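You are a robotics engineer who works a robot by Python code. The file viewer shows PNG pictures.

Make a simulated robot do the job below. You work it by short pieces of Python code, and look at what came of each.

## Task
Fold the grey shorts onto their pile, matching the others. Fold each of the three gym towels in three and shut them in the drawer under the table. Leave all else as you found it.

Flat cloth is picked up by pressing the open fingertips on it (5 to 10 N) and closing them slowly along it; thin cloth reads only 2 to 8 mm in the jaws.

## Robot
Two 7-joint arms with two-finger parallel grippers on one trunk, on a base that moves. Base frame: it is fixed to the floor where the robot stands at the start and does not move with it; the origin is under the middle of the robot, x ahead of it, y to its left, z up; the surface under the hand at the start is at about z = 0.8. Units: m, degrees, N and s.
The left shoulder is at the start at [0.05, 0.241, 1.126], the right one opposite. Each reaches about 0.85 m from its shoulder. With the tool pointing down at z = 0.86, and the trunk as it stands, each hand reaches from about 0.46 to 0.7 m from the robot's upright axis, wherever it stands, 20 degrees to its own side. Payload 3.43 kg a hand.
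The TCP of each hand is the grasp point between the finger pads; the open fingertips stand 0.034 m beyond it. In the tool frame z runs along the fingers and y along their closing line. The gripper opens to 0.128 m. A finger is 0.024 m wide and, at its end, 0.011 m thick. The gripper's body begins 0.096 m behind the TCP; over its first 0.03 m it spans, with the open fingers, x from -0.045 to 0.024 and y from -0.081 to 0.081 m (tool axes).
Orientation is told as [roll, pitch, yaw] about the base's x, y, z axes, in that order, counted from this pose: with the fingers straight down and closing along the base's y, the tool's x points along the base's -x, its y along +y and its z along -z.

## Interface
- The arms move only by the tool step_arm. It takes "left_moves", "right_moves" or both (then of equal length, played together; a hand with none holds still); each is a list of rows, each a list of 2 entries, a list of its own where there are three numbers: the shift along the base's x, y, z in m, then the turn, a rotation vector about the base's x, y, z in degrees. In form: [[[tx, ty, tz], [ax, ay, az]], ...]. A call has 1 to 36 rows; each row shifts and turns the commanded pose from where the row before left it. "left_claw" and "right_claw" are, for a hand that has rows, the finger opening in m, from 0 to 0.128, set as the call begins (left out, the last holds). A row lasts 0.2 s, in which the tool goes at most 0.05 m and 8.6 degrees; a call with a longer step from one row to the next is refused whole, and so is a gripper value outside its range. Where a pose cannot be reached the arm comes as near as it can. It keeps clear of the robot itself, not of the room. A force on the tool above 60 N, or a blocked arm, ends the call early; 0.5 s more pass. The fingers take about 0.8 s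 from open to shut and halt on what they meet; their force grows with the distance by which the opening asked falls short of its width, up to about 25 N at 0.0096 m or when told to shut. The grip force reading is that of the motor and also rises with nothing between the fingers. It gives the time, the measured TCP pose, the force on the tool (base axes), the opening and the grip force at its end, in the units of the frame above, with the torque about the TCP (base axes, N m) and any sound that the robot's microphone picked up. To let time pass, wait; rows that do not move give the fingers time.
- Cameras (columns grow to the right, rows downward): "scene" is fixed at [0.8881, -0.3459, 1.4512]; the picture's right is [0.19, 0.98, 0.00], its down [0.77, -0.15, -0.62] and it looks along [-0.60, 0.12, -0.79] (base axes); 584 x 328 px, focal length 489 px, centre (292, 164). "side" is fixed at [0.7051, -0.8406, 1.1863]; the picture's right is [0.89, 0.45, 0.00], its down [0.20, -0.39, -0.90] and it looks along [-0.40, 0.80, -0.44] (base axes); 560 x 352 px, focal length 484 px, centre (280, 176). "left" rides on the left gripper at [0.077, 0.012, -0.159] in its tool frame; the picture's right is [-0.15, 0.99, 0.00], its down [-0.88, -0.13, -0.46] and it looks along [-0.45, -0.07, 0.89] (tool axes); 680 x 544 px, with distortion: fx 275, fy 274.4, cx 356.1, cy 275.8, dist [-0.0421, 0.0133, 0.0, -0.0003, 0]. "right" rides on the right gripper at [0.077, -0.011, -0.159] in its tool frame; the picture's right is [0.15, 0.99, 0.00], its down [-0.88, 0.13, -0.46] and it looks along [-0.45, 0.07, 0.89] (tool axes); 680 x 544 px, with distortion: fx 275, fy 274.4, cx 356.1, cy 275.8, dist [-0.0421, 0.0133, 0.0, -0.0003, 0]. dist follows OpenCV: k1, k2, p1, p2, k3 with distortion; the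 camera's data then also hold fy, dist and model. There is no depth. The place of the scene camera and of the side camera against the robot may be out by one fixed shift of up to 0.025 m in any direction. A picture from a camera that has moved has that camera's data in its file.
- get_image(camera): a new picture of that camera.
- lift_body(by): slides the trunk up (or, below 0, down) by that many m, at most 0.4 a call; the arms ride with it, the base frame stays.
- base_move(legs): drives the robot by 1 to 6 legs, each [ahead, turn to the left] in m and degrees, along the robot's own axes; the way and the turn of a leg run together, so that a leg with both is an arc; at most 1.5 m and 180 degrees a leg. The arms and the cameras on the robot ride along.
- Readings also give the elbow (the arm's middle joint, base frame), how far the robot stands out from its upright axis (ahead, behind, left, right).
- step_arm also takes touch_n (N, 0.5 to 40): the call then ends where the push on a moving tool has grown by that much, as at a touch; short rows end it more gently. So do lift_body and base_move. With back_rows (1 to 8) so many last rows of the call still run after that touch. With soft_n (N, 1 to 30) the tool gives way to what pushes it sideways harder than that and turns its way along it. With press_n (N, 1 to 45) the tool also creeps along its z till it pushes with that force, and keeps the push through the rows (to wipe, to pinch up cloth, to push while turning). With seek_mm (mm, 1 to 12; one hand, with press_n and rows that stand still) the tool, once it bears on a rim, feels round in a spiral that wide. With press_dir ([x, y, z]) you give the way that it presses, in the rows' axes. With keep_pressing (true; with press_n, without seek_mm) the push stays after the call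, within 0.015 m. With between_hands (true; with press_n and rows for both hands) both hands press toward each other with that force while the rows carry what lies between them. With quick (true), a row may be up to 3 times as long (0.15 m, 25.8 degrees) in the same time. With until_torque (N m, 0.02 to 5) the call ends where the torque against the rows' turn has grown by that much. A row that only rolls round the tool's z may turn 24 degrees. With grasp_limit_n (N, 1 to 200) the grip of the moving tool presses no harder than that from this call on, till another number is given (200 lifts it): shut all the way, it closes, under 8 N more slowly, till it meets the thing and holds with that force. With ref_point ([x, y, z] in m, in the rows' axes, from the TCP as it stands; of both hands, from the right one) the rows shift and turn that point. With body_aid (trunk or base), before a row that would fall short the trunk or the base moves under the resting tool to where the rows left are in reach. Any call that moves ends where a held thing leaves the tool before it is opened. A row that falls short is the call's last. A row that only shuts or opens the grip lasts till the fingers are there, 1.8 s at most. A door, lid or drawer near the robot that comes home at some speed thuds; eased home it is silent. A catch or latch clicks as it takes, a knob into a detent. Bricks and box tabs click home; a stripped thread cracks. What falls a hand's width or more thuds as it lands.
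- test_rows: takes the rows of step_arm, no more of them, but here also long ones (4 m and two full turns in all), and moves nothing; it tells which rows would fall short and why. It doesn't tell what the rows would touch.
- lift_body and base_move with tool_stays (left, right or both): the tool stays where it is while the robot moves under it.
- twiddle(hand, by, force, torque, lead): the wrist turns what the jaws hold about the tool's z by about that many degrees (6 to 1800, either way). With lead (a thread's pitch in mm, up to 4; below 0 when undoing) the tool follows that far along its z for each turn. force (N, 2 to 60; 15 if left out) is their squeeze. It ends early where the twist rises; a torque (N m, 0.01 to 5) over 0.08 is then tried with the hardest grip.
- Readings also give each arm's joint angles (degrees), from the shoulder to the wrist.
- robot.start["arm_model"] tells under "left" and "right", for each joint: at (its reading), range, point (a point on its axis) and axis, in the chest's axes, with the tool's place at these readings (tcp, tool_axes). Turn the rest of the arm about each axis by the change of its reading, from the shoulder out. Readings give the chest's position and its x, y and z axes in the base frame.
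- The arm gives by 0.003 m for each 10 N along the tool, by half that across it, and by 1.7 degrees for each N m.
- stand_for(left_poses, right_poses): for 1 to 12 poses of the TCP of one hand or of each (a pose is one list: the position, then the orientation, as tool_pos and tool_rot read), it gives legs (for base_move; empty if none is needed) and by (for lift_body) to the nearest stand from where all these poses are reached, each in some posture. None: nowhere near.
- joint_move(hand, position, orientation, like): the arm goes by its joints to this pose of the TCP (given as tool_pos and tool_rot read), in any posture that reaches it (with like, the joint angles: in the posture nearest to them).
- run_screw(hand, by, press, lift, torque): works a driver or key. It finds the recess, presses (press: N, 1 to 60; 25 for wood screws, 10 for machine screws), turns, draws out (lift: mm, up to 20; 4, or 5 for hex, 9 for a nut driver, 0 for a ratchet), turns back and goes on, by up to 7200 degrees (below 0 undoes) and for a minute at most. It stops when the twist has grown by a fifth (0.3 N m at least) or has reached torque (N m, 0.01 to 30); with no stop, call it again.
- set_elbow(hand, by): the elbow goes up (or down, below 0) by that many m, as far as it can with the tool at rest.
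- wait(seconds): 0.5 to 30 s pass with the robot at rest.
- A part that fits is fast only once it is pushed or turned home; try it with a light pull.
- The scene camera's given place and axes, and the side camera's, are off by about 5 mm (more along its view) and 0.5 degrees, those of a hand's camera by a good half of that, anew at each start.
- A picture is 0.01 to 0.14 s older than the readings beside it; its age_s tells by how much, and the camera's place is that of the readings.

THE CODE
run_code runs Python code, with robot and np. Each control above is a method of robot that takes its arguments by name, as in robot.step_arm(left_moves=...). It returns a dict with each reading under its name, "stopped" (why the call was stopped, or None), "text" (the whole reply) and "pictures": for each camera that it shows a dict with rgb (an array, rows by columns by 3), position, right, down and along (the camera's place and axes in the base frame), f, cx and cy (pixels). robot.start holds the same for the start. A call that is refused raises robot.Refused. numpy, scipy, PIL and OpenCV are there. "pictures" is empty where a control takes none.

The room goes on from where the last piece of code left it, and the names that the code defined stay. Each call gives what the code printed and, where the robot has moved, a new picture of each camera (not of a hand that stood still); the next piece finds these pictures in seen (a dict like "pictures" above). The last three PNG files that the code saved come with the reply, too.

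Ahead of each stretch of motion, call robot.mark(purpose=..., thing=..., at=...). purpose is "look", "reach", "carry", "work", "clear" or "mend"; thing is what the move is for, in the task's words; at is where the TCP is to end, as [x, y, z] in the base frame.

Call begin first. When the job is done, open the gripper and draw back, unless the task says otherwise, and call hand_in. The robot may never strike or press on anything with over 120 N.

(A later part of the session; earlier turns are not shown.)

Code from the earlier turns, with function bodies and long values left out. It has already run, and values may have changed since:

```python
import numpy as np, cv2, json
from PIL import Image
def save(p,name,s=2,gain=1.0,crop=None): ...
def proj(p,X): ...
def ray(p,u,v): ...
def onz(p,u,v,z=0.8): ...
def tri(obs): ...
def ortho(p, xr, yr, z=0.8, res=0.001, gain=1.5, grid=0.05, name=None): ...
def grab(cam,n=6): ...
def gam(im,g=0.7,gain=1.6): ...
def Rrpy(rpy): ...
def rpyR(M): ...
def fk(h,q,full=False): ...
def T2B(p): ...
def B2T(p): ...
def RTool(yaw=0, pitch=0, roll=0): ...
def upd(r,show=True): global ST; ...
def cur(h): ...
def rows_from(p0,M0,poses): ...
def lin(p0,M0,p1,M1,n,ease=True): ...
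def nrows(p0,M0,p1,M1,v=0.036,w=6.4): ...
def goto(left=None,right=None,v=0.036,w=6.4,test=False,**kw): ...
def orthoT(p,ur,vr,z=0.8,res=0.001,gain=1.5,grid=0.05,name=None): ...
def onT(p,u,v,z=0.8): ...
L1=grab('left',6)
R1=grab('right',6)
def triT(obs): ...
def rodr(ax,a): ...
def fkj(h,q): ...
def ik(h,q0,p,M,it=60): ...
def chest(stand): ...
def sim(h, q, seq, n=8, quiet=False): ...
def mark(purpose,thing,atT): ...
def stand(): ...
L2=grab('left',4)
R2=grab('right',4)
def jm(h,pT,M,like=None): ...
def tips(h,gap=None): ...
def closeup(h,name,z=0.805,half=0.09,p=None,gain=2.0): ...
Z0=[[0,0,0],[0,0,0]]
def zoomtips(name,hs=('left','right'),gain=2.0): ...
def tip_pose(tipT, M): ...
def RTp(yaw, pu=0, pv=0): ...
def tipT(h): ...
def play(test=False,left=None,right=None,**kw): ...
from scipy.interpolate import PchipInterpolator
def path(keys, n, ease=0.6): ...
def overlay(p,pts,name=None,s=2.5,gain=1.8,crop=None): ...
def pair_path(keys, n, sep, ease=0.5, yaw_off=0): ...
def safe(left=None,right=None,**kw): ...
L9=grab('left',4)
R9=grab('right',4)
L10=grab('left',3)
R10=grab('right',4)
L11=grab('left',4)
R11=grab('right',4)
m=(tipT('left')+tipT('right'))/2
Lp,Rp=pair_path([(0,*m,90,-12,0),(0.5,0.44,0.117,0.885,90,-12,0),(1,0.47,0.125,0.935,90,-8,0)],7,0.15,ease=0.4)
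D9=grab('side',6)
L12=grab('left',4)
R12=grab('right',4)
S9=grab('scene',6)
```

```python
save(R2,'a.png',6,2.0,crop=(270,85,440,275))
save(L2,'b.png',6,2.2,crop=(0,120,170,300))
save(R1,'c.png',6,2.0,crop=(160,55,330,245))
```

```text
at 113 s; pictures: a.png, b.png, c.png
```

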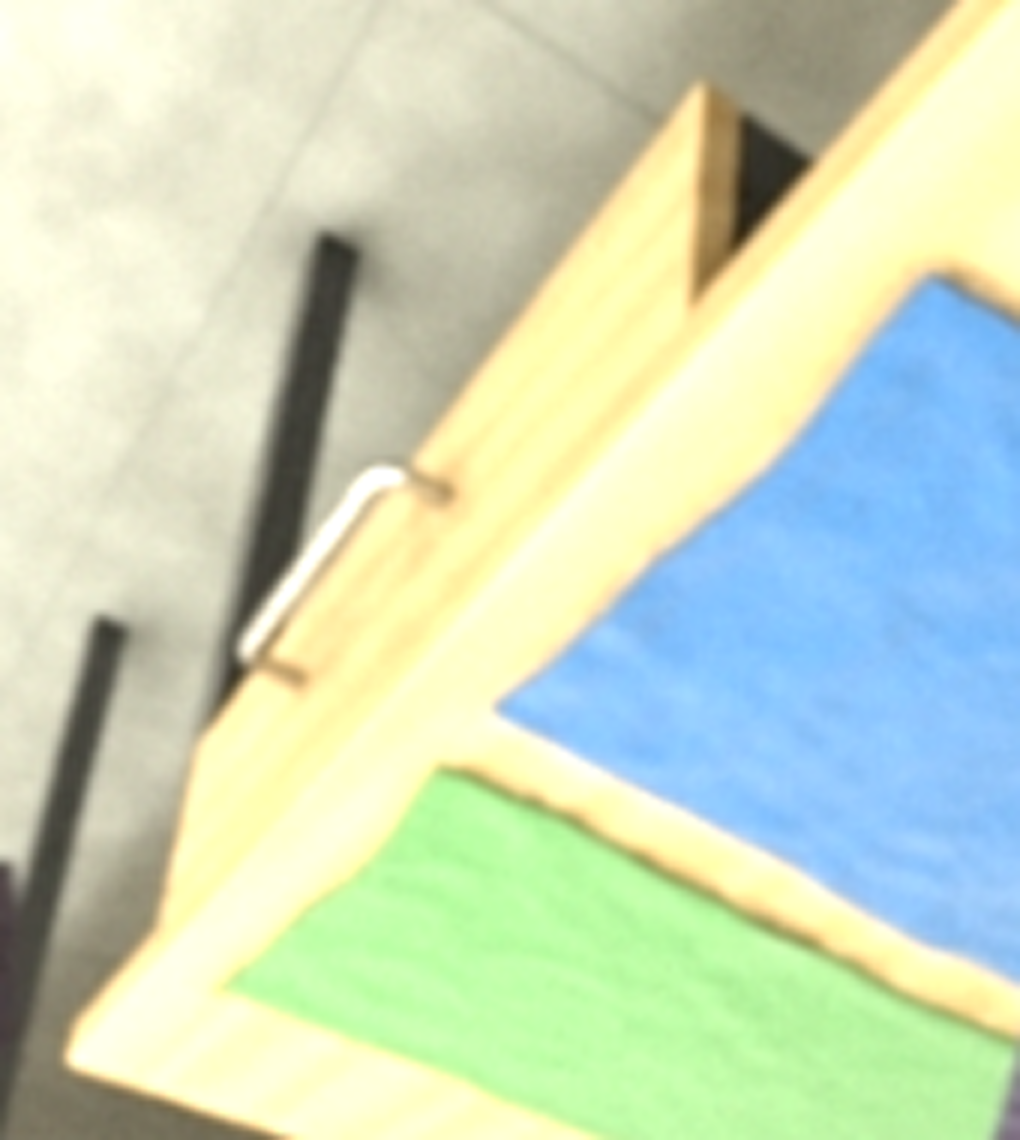

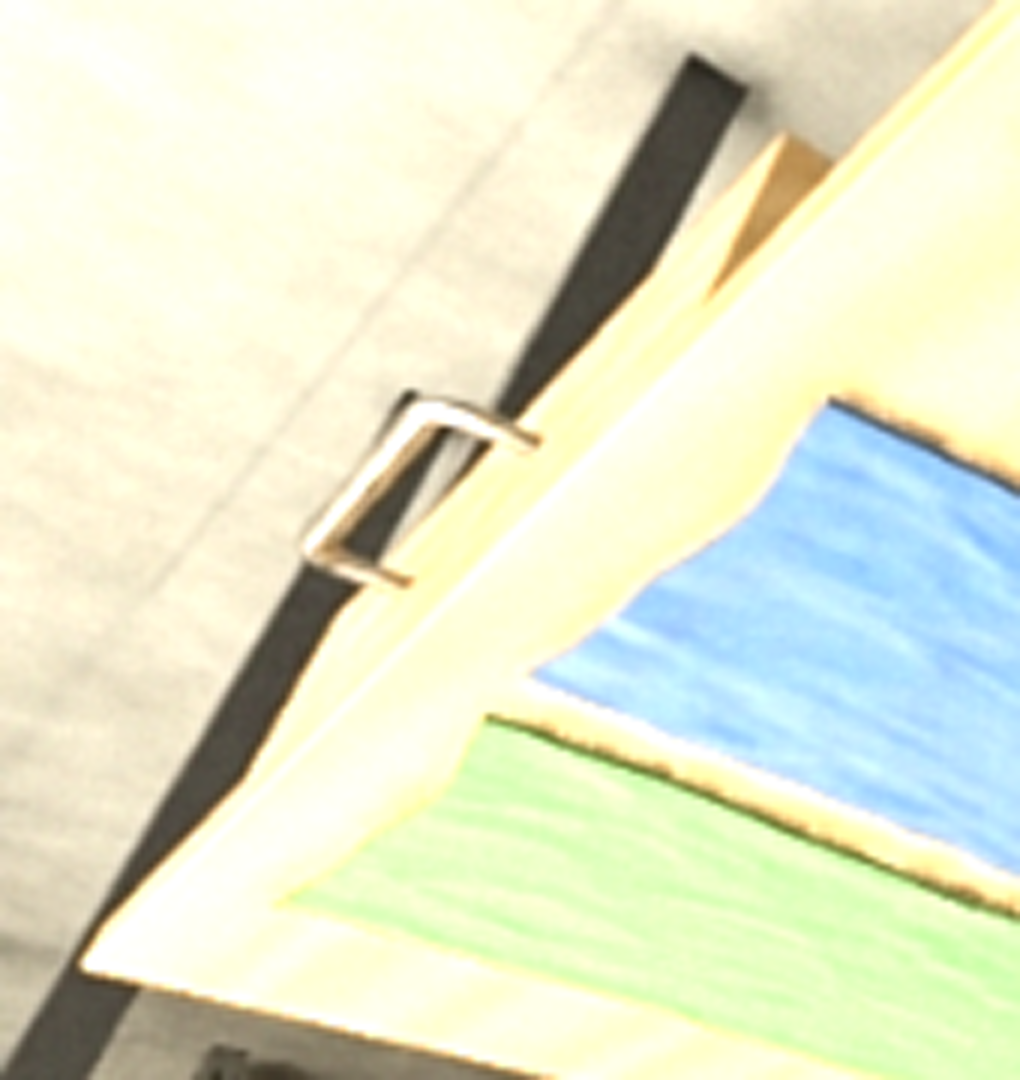

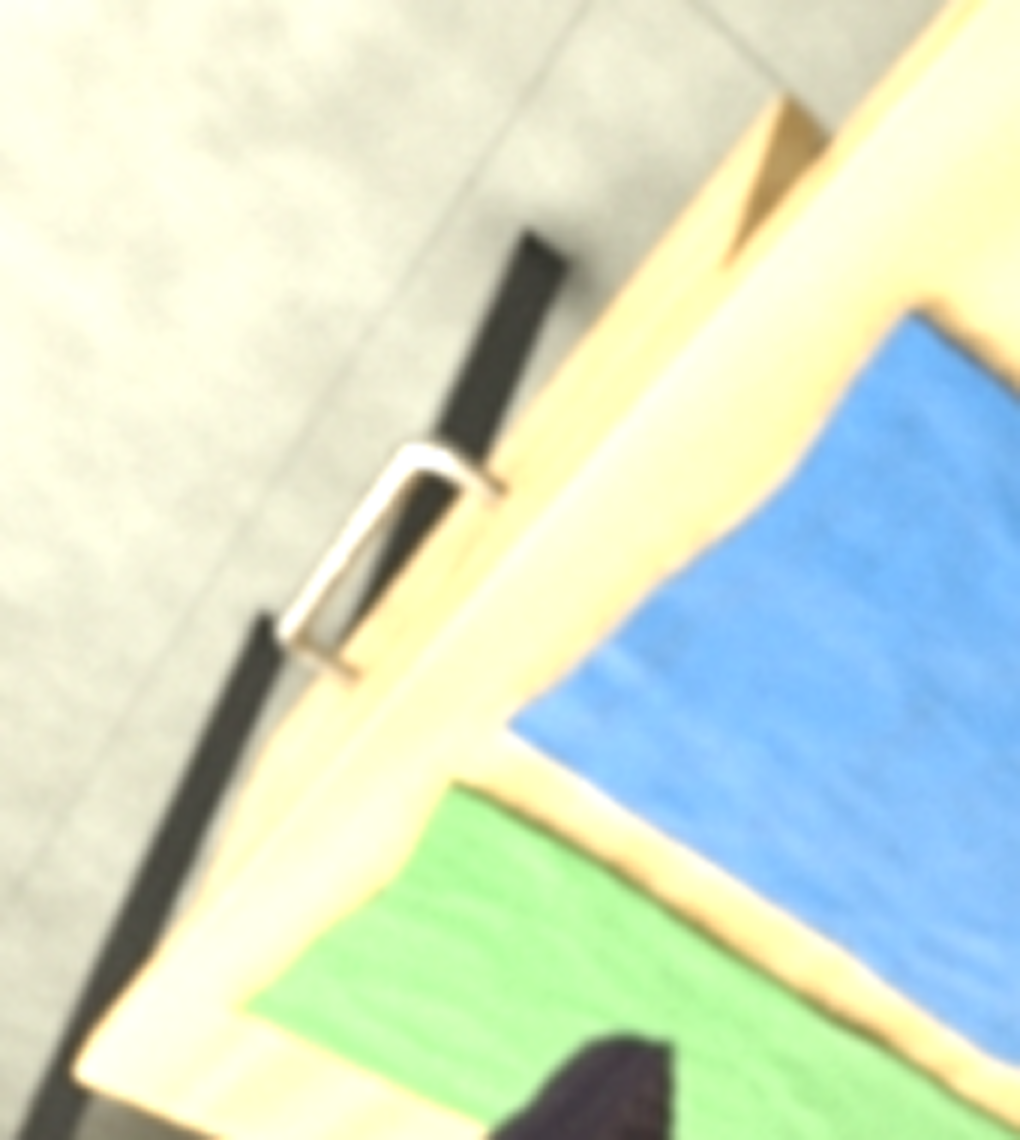

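```python
def zc(p,crop,s,x,y): return (p,crop[0]+(x+0.5)/s-0.5,crop[1]+(y+0.5)/s-0.5)
A=lambda x,y: zc(R2,(270,85),6,x,y); B=lambda x,y: zc(L2,(0,120),6,x,y); Cc=lambda x,y: zc(R1,(160,55),6,x,y)
print('front lower left',triT([A(703,80),B(785,130),Cc(785,90)]))
print('front lower right',triT([A(197,740),B(335,615),Cc(275,735)]))
print('handle foot L',triT([A(450,492),B(538,440),Cc(503,490)]))
print('handle foot R',triT([A(303,680),B(410,583),Cc(357,678)]))
print('handle corner L',triT([A(378,475),B(425,408),Cc(415,453)]))
print('handle corner R',triT([A(245,650),B(312,548),Cc(288,632)]))
print('blue near L',triT([A(930,277),B(828,402),Cc(912,312)]))
print('blue near R',triT([A(497,708),B(530,675),Cc(508,722)]))
print('green near L',triT([A(440,768),B(485,718),Cc(453,783)]))
print('green near R',triT([A(227,987),B(272,903),Cc(243,1005)]))
print('table corner',triT([A(68,1055),B(82,963),Cc(75,1078)]))
print('leg feet',[onT(*q,0.0) for q in (A(322,235),A(97,618))])
print('other table corner',triT([(R2,221,334),(R1,108,317)]))
```

```text
front lower left (array([ 0.3608, -0.7412,  0.6067]), [array([-0.1,  0.4]), array([0.5, 0.4]), array([-0.3, -0.9])])
front lower right (array([ 0.3597, -1.2755,  0.6028]), [array([0.5, 0.5]), array([ 0.5, -0.4]), array([-0.9, -0.2])])
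handle foot L (array([ 0.3599, -0.9297,  0.6762]), [array([-0.1,  0.5]), array([0.4, 0.3]), array([-0.2, -0.8])])
handle foot R (array([ 0.363 , -1.1008,  0.6705]), [array([-0.1,  0.3]), array([0.4, 0.3]), array([-0.1, -0.7])])
handle corner L (array([ 0.3244, -0.9342,  0.6839]), [array([-0.2,  0.4]), array([0.6, 0.6]), array([-0.2, -1. ])])
handle corner R (array([ 0.3261, -1.0918,  0.6767]), [array([0.2, 0.6]), array([ 0.4, -0.1]), array([-0.5, -0.6])])
blue near L (array([ 0.3898, -0.6486,  0.8032]), [array([0.1, 0.2]), array([0.6, 0.4]), array([-0.6, -0.7])])
blue near R (array([ 0.3897, -0.9112,  0.8023]), [array([0. , 0.2]), array([0.5, 0.2]), array([-0.3, -0.5])])
green near L (array([ 0.3911, -0.9656,  0.8007]), [array([-0.1,  0.2]), array([0.5, 0.5]), array([-0.2, -0.7])])
green near R (array([ 0.3862, -1.201 ,  0.8137]), [array([0. , 0.2]), array([1.2, 0.6]), array([-0.8, -0.9])])
table corner (array([ 0.3539, -1.4111,  0.7888]), [array([-0.1,  1.3]), array([0.5, 0.3]), array([ 0. , -1.7])])
leg feet [array([ 0.3824, -1.3412,  0.    ]), array([ 0.3811, -1.9222,  0.    ])]
other table corner (array([ 0.3531, -3.0179,  0.8648]), [array([0.1, 1.9]), array([ 0.1, -2.2])])
at 113 s; pictures: none, as the robot has not moved
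```

```python
mark('work','grey shorts',[0.594,0.06,0.872])
r=goto(([0.594,0.248,0.985],RTool(90)),([0.594,0.062,0.985],RTool(90)),v=0.025,left_claw=0.108,right_claw=0.108)
r=upd(robot.lift_body(by=-0.10),show=False)
r=upd(robot.step_arm(left_moves=[Z0]*9,right_moves=[Z0]*9,press_n=16))
D9=grab('side',3);save(D9,'a.png',6,2.0,crop=(290,80,530,230))
```

```text
t=114.3 stopped=None
 left: T[0.5944 0.2477 0.9851] rot[ 0.2  0.  89.8] F[-0.8 -0.2 -1.9] gap 0.1083 gf 0.0 q[96.6, 33.6, -99.0, 102.4, -85.6, 83.7, -37.3]
 right: T[0.5944 0.0616 0.9847] rot[-0.2  0.1 89.9] F[-0.5  0.2  1.1] gap 0.1081 gf 0.2 q[93.6, 23.6, -94.8, 107.0, 92.0, -86.0, 8.6]
 base T[0.197 0.007] hd 15.3 chest z 1.2249 out [0.52, 0.28, 0.46, 0.4] 
 left joints allow a turn about the tool's z of: [130.0, -210.0] | right joints allow a turn about the tool's z of: [160.0, -180.0] | stops so far: 1
t=118.3 stopped=None
 left: T[0.5947 0.2466 0.8595] rot[-0.1  0.2 89.8] F[-0.5 -0.3 11.1] gap 0.1077 gf 0.0 q[94.9, 33.2, -101.5, 102.1, -87.6, 80.4, -37.2]
 right: T[0.5944 0.0624 0.8636] rot[-0.3  0.  89.9] F[ 1.1 -0.5  7.5] gap 0.1077 gf 0.0 q[92.2, 23.2, -97.1, 106.6, 89.9, -83.6, 8.7]
 base T[0.197 0.007] hd 15.3 chest z 1.1242 out [0.52, 0.28, 0.46, 0.4] 
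 left joints allow a turn about the tool's z of: [130.0, -210.0] | right joints allow a turn about the tool's z of: [160.0, -180.0] | stops so far: 1
at 119 s; pictures: scene, right, left, side, a.png
```

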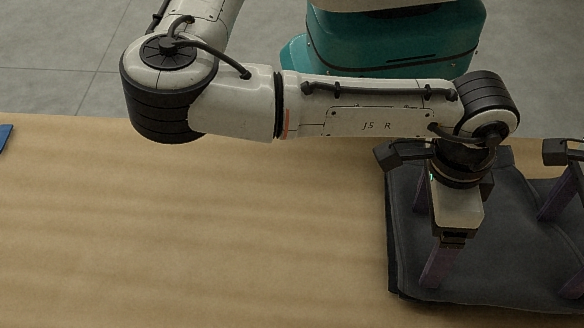

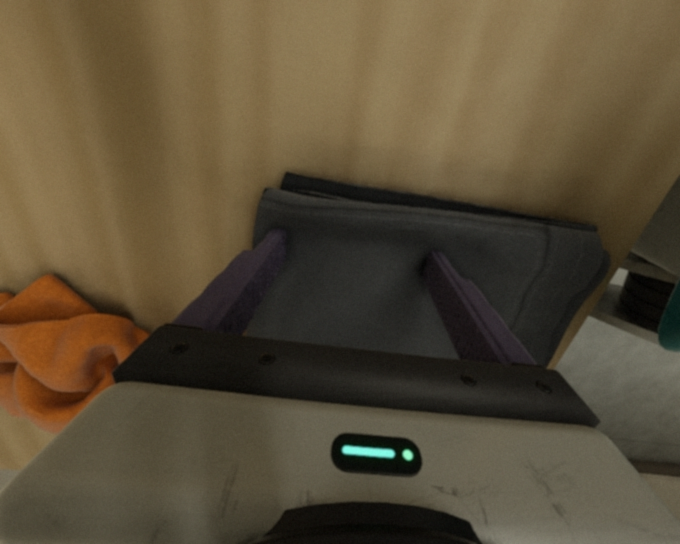

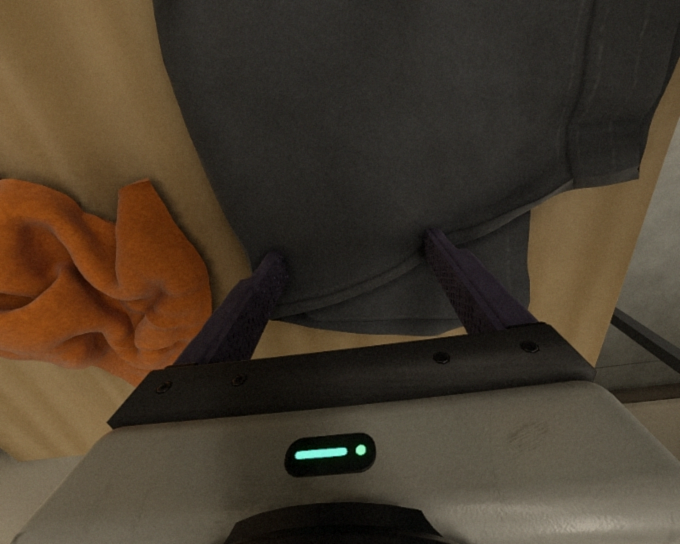

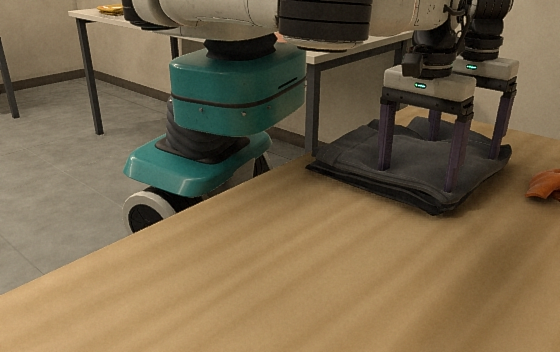

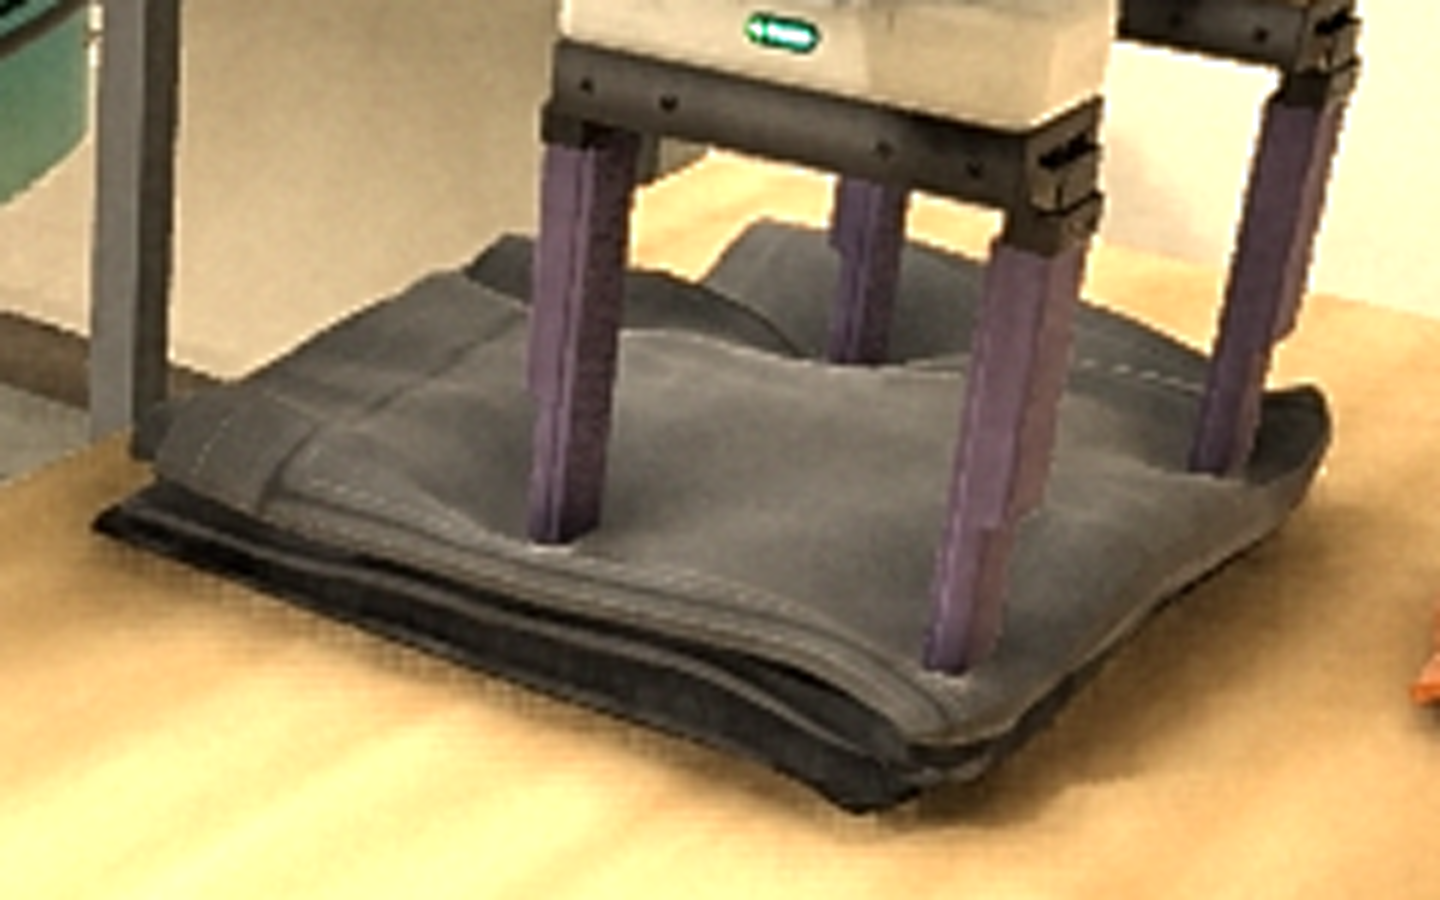

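```python
print('A near',triT([(L11,310,126),(L12,92,234),(R12,107,289),(L10,192,140),(R10,237,295)]))
print('A far',triT([(L11,283,131),(L12,67,241),(R12,82,294),(L10,152,152)]))
print('B',triT([(L9,196,277),(L10,177,347),(R9,179,294),(L1,576,153)]))
for px in [(185,300),(187,250),(182,222),(170,198)]: print(onT(L10,*px,0.805) )
for px in [(244,340),(250,300),(252,265),(243,225),(215,180)]: print(onT(L10,*px,0.805) )
save(L10,'a.png',4,2.0,crop=(0,110,300,430))
save(D9,'b.png',12,2.0,crop=(490,150,560,230))
```

```text
A near (array([0.7398, 0.1739, 0.8049]), [array([3.4, 0.7]), array([-0.6, -0.3]), array([-1.8, -0.2]), array([ 2.3, -0. ]), array([-3.1, -0.1])])
A far (array([0.7641, 0.1764, 0.8105]), [array([3. , 3.6]), array([-1.3,  0.7]), array([-2.7, -2. ]), array([ 1.7, -1.8])])
B (array([0.8156, 0.4035, 0.7927]), [array([ -1.5, -11.3]), array([30.7, 58.3]), array([ -3.4, -11. ]), array([-8.8, -1.6])])
[0.7871 0.2823 0.805 ]
[0.7709 0.2443 0.805 ]
[0.7664 0.2238 0.805 ]
[0.7674 0.2064 0.805 ]
[0.7586 0.3364 0.805 ]
[0.7416 0.2998 0.805 ]
[0.7306 0.2697 0.805 ]
[0.7273 0.2362 0.805 ]
[0.7358 0.2007 0.805 ]
at 119 s; pictures: a.png, b.png
```

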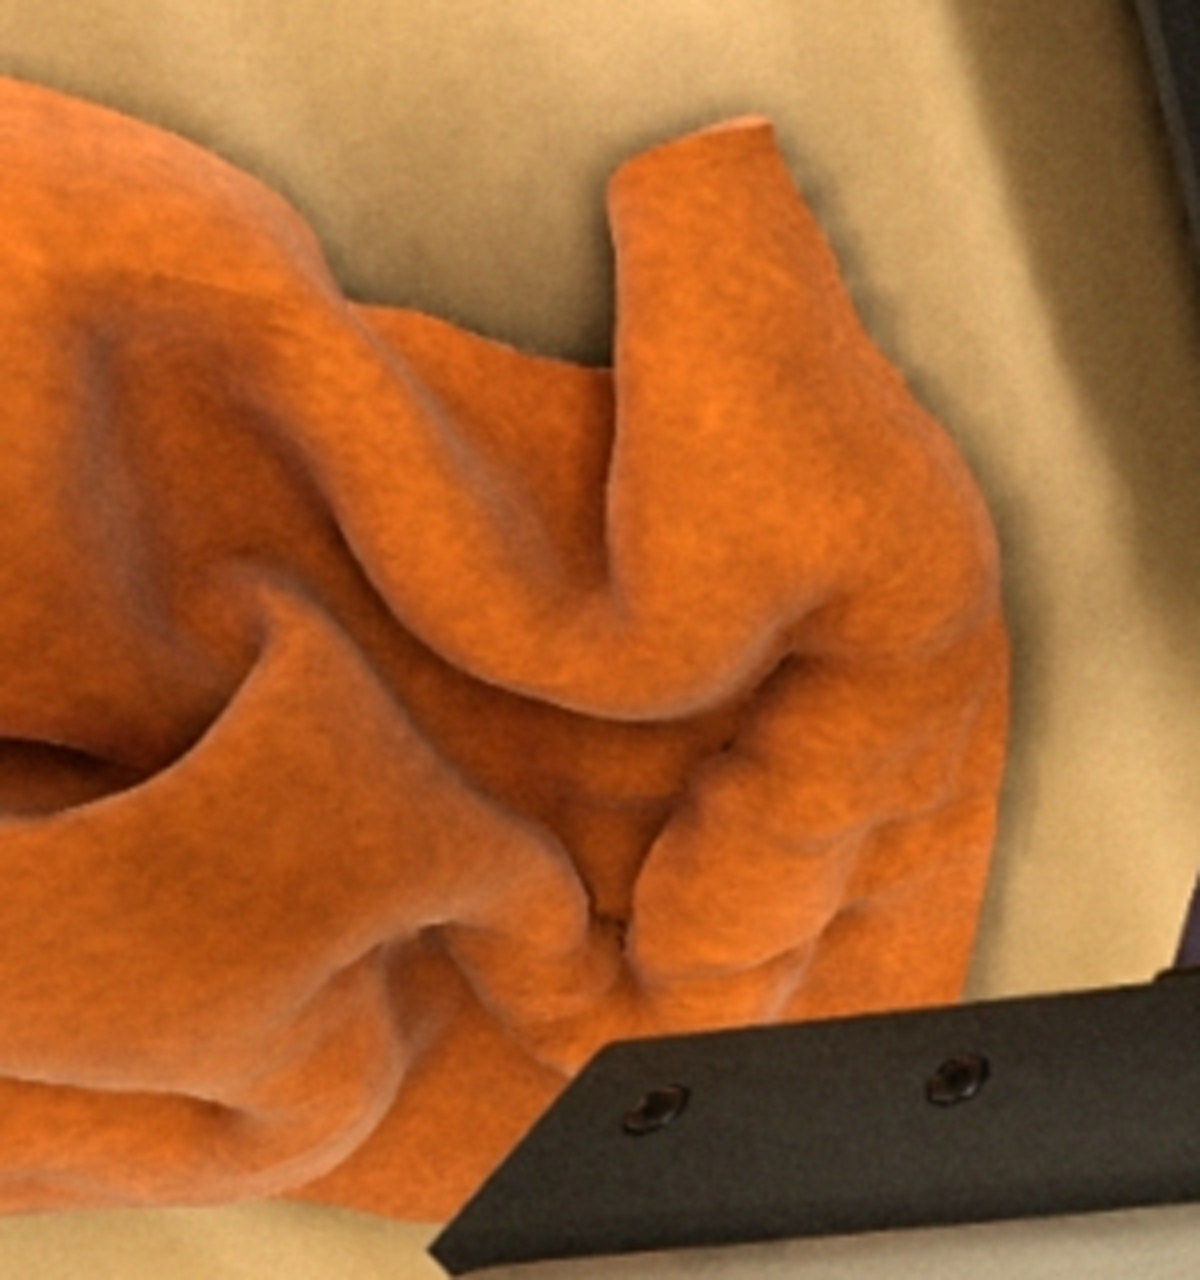

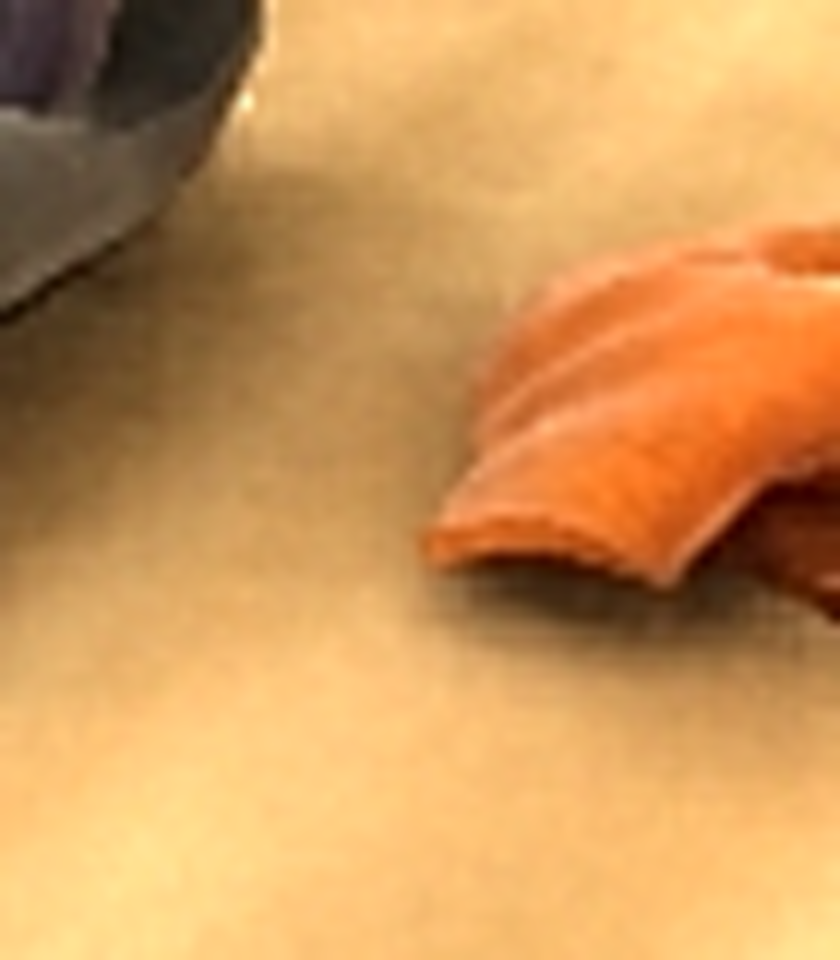

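```python
def orange_view(p,name,crop,s):
    im=p['rgb'][crop[1]:crop[3],crop[0]:crop[2]].astype(np.float32)
    g=im[...,0]*0.7+im[...,1]*0.6
    g=cv2.resize(g,None,fx=s,fy=s,interpolation=cv2.INTER_CUBIC)
    g=g+1.5*(g-cv2.GaussianBlur(g,(0,0),3*s))
    lo,hi=np.percentile(g,[1,99.5]); g=np.clip((g-lo)/(hi-lo),0,1)*255
    col=cv2.resize(np.clip(im*2,0,255),None,fx=s,fy=s,interpolation=cv2.INTER_CUBIC)
    out=np.clip(col/np.maximum(col.max(2,keepdims=True),1)*g[...,None],0,255).astype(np.uint8)
    Image.fromarray(out).save(name)
orange_view(L11,'a.png',(60,85,360,350),4.5)
orange_view(R11,'b.png',(100,205,350,350),5.5)
orange_view(L1,'c.png',(435,130,590,235),9)
```

```text
at 119 s; pictures: a.png, b.png, c.png
```

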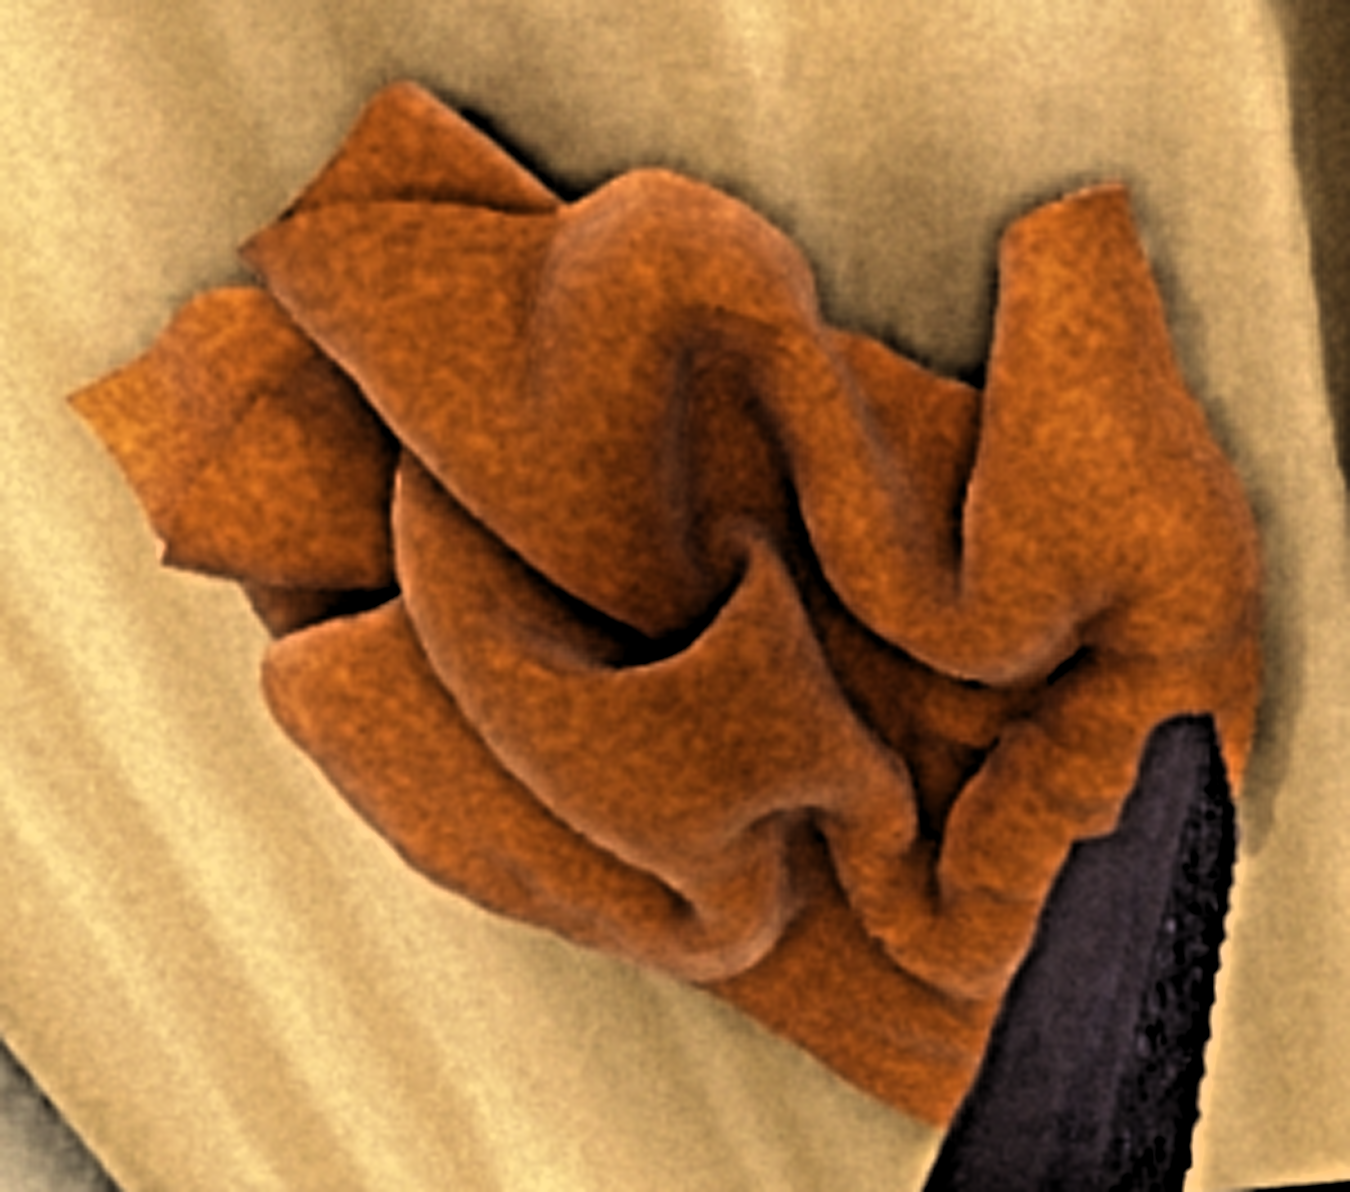

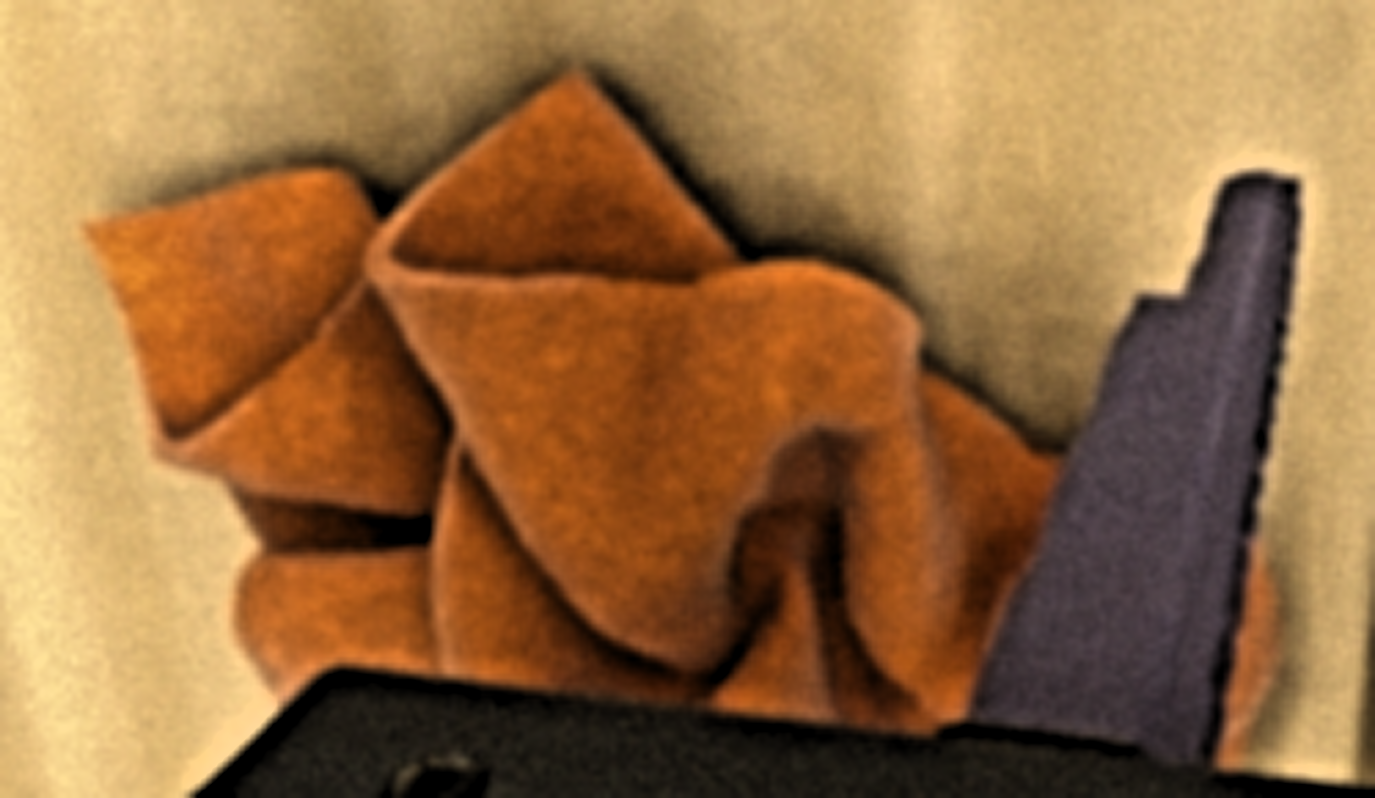

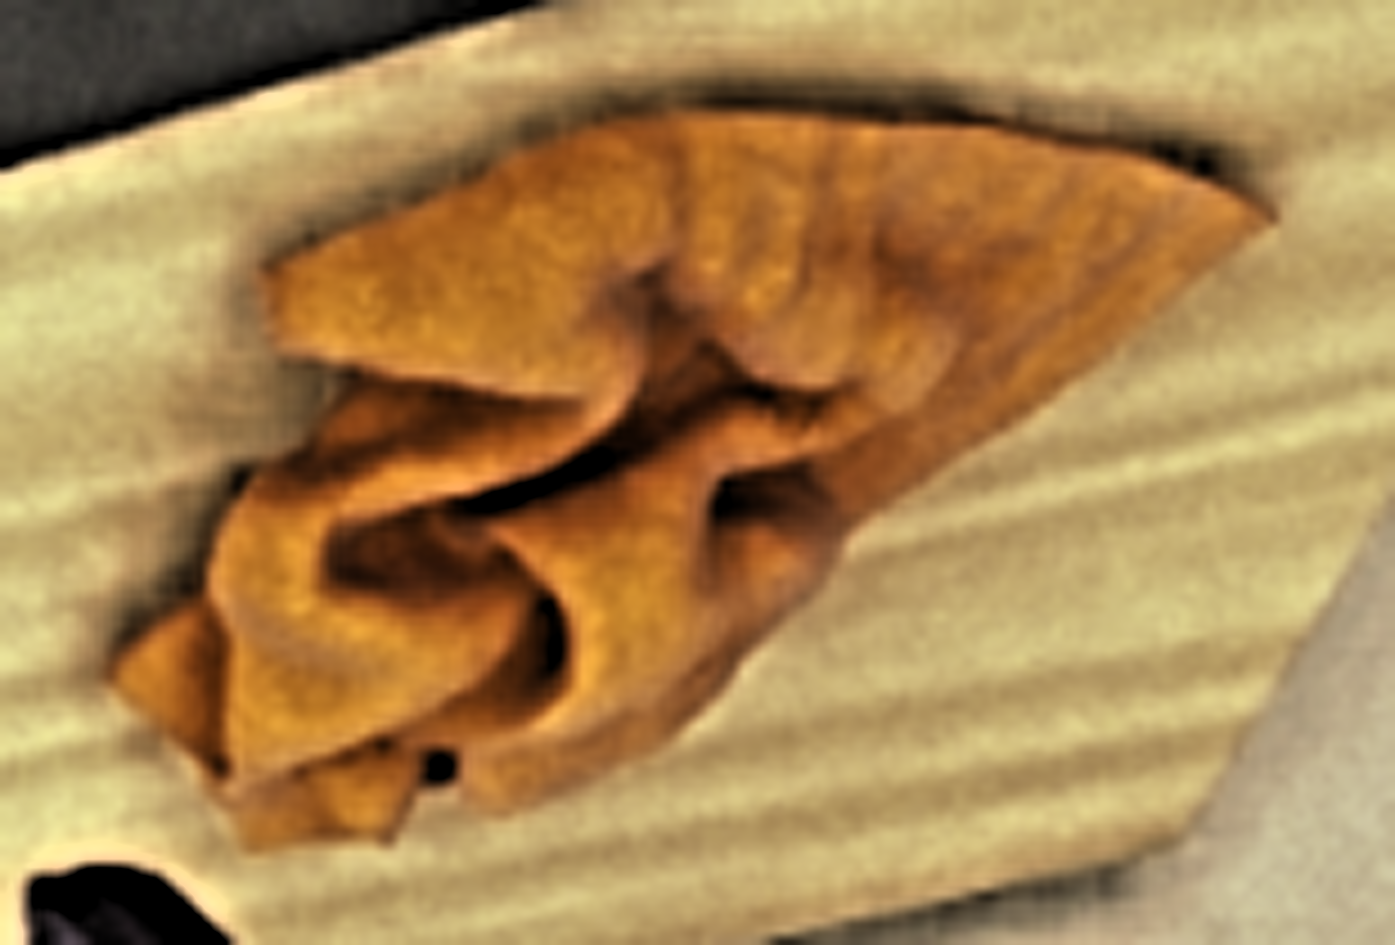

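```python
def RLean(yaw,lean,about_closing=True):
    # yaw in table frame; lean>0 turns the fingers toward the side the camera looks to (about the closing axis)
    return RTool(yaw,lean)
B_=onT(L9,196,277,0.805);print(B_,onT(L1,576,153,0.805),onT(R9,179,294,0.805))
for ll in (12,16,20,24):
    Ml=RTool(60,ll); 
    tp=np.array([0.819,0.388,0.803]); 
    a=tip_pose(tp+[0,0,0.06],Ml); b=tip_pose(tp,Ml)
    p0,M0=cur('left')
    print(ll,robot.test_rows(left_moves=rows_from(p0,M0,[(p0+[0,0,0.06],M0),a,b]))['text'])
for ll in (0,5,10,15):
    Mr=RTool(92,ll); tp=np.array([0.757,0.192,0.801])
    p0,M0=cur('right')
    print(ll,robot.test_rows(right_moves=rows_from(p0,M0,[(p0+[0,0,0.06],M0),tip_pose(tp+[0,0,0.06],Mr),tip_pose(tp,Mr)]))['text'])
```

```text
[0.8144 0.425  0.805 ] [0.8148 0.4161 0.805 ] [0.804  0.4232 0.805 ]
12 left hand would fall short: row 2, 3 (row 2: the arm is stretched; short by 0.004 m and 0.0 degrees; no clear posture reaches the last pose from here; it does with the base 0.1 m ahead and 0.0 to the left; it does with the tool turned by [0.0, -15.0, -2.0] degrees about the base axes; with body_aid the robot looks for a place from which the rows are in reach)
16 every row is in reach
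20 every row is in reach
24 every row is in reach
0 every row is in reach
5 every row is in reach
10 every row is in reach
15 every row is in reach
at 120 s; pictures: scene, side
```

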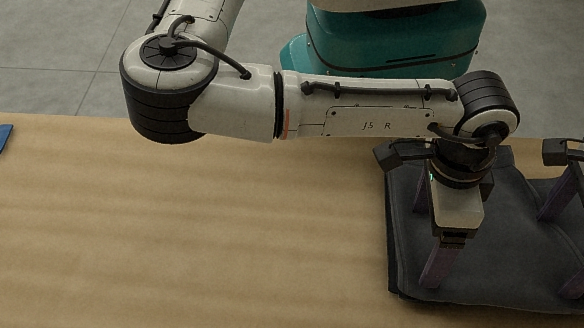

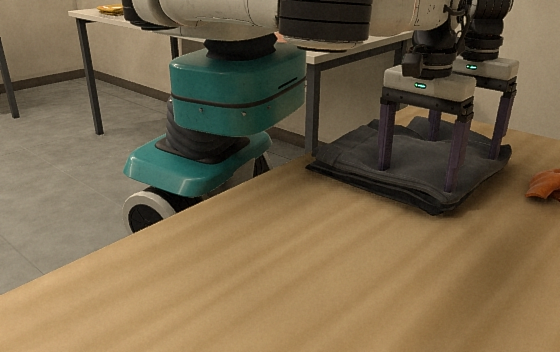

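```python
def pathM(keys,n,ease=0.5):
    # keys: (s, tip u,v,z, yaw, pitch, roll) with RTool(yaw,pitch,roll)
    k=np.array(keys,float); f=PchipInterpolator(k[:,0],k[:,1:]); out=[]
    for i in range(1,n+1):
        s=i/n; s=(1-ease)*s+ease*(0.5-0.5*np.cos(np.pi*s)); x=f(k[0,0]+s*(k[-1,0]-k[0,0]))
        out.append(tip_pose(x[:3],RTool(*x[3:6])))
    return out
l=tipT('left');rr=tipT('right')
mark('reach','orange gym towel',[0.757,0.19,0.87])
Lp=pathM([(0,*l,90,0,0),(0.2,l[0]+0.005,l[1]+0.003,0.88,90,0,0),(0.65,0.76,0.35,0.895,66,13,0),(1,0.822,0.384,0.84,57,16,0)],16)
Rp=pathM([(0,*rr,90,0,0),(0.2,rr[0]+0.005,rr[1]+0.003,0.88,90,0,0),(0.65,0.715,0.15,0.895,92,4,0),(1,0.757,0.19,0.845,94,5,0)],16)
r=safe(Lp[:3],Rp[:3])
r=safe(Lp[3:],Rp[3:],left_claw=0.042,right_claw=0.05)
Image.fromarray(np.hstack([closeup('left',None,z=0.805)[:800,:800],closeup('right',None,z=0.808)[:800,:800]])).save('a.png')
D9=grab('side',5);save(D9,'b.png',5,2.0,crop=(290,80,560,230))
```

```text
t=121.2 stopped=None
 left: T[0.5963 0.2487 0.8981] rot[ 0.  -0.3 90.3] F[-0.4  1.1  0. ] gap 0.1083 gf 0.0 q[98.5, 33.4, -98.9, 102.1, -84.1, 84.7, -37.1]
 right: T[0.5969 0.0632 0.9012] rot[ 0.2  0.  90.4] F[-0.3 -0.3 -0.3] gap 0.1081 gf 0.1 q[95.3, 23.5, -93.5, 106.1, 94.5, -87.3, 7.2]
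 base T[0.197 0.007] hd 15.3 chest z 1.124 out [0.52, 0.28, 0.46, 0.4] 
 left joints allow a turn about the tool's z of: [130.0, -210.0] | right joints allow a turn about the tool's z of: [160.0, -180.0] | stops so far: 1
t=124.2 stopped=None
 left: T[0.8172 0.377  0.8725] rot[  0.2 -15.8  57. ] F[-0.9  0.8 -1.1] gap 0.0422 gf 0.0 q[89.7, 2.4, -101.4, 22.9, -93.9, 78.4, -116.0]
 right: T[0.757  0.1868 0.8783] rot[-0.1 -4.9 93.7] F[-0.4 -0.4  1. ] gap 0.0496 gf 0.1 q[89.0, -5.4, -90.9, 39.5, 92.6, -84.7, -33.7]
 base T[0.197 0.007] hd 15.3 chest z 1.1256 out [0.74, 0.28, 0.3, 0.3] 
 left joints allow a turn about the tool's z of: [50.0, -280.0] | right joints allow a turn about the tool's z of: [200.0, -130.0] | stops so far: 1
at 124 s; pictures: scene, right, left, side, a.png, b.png
```

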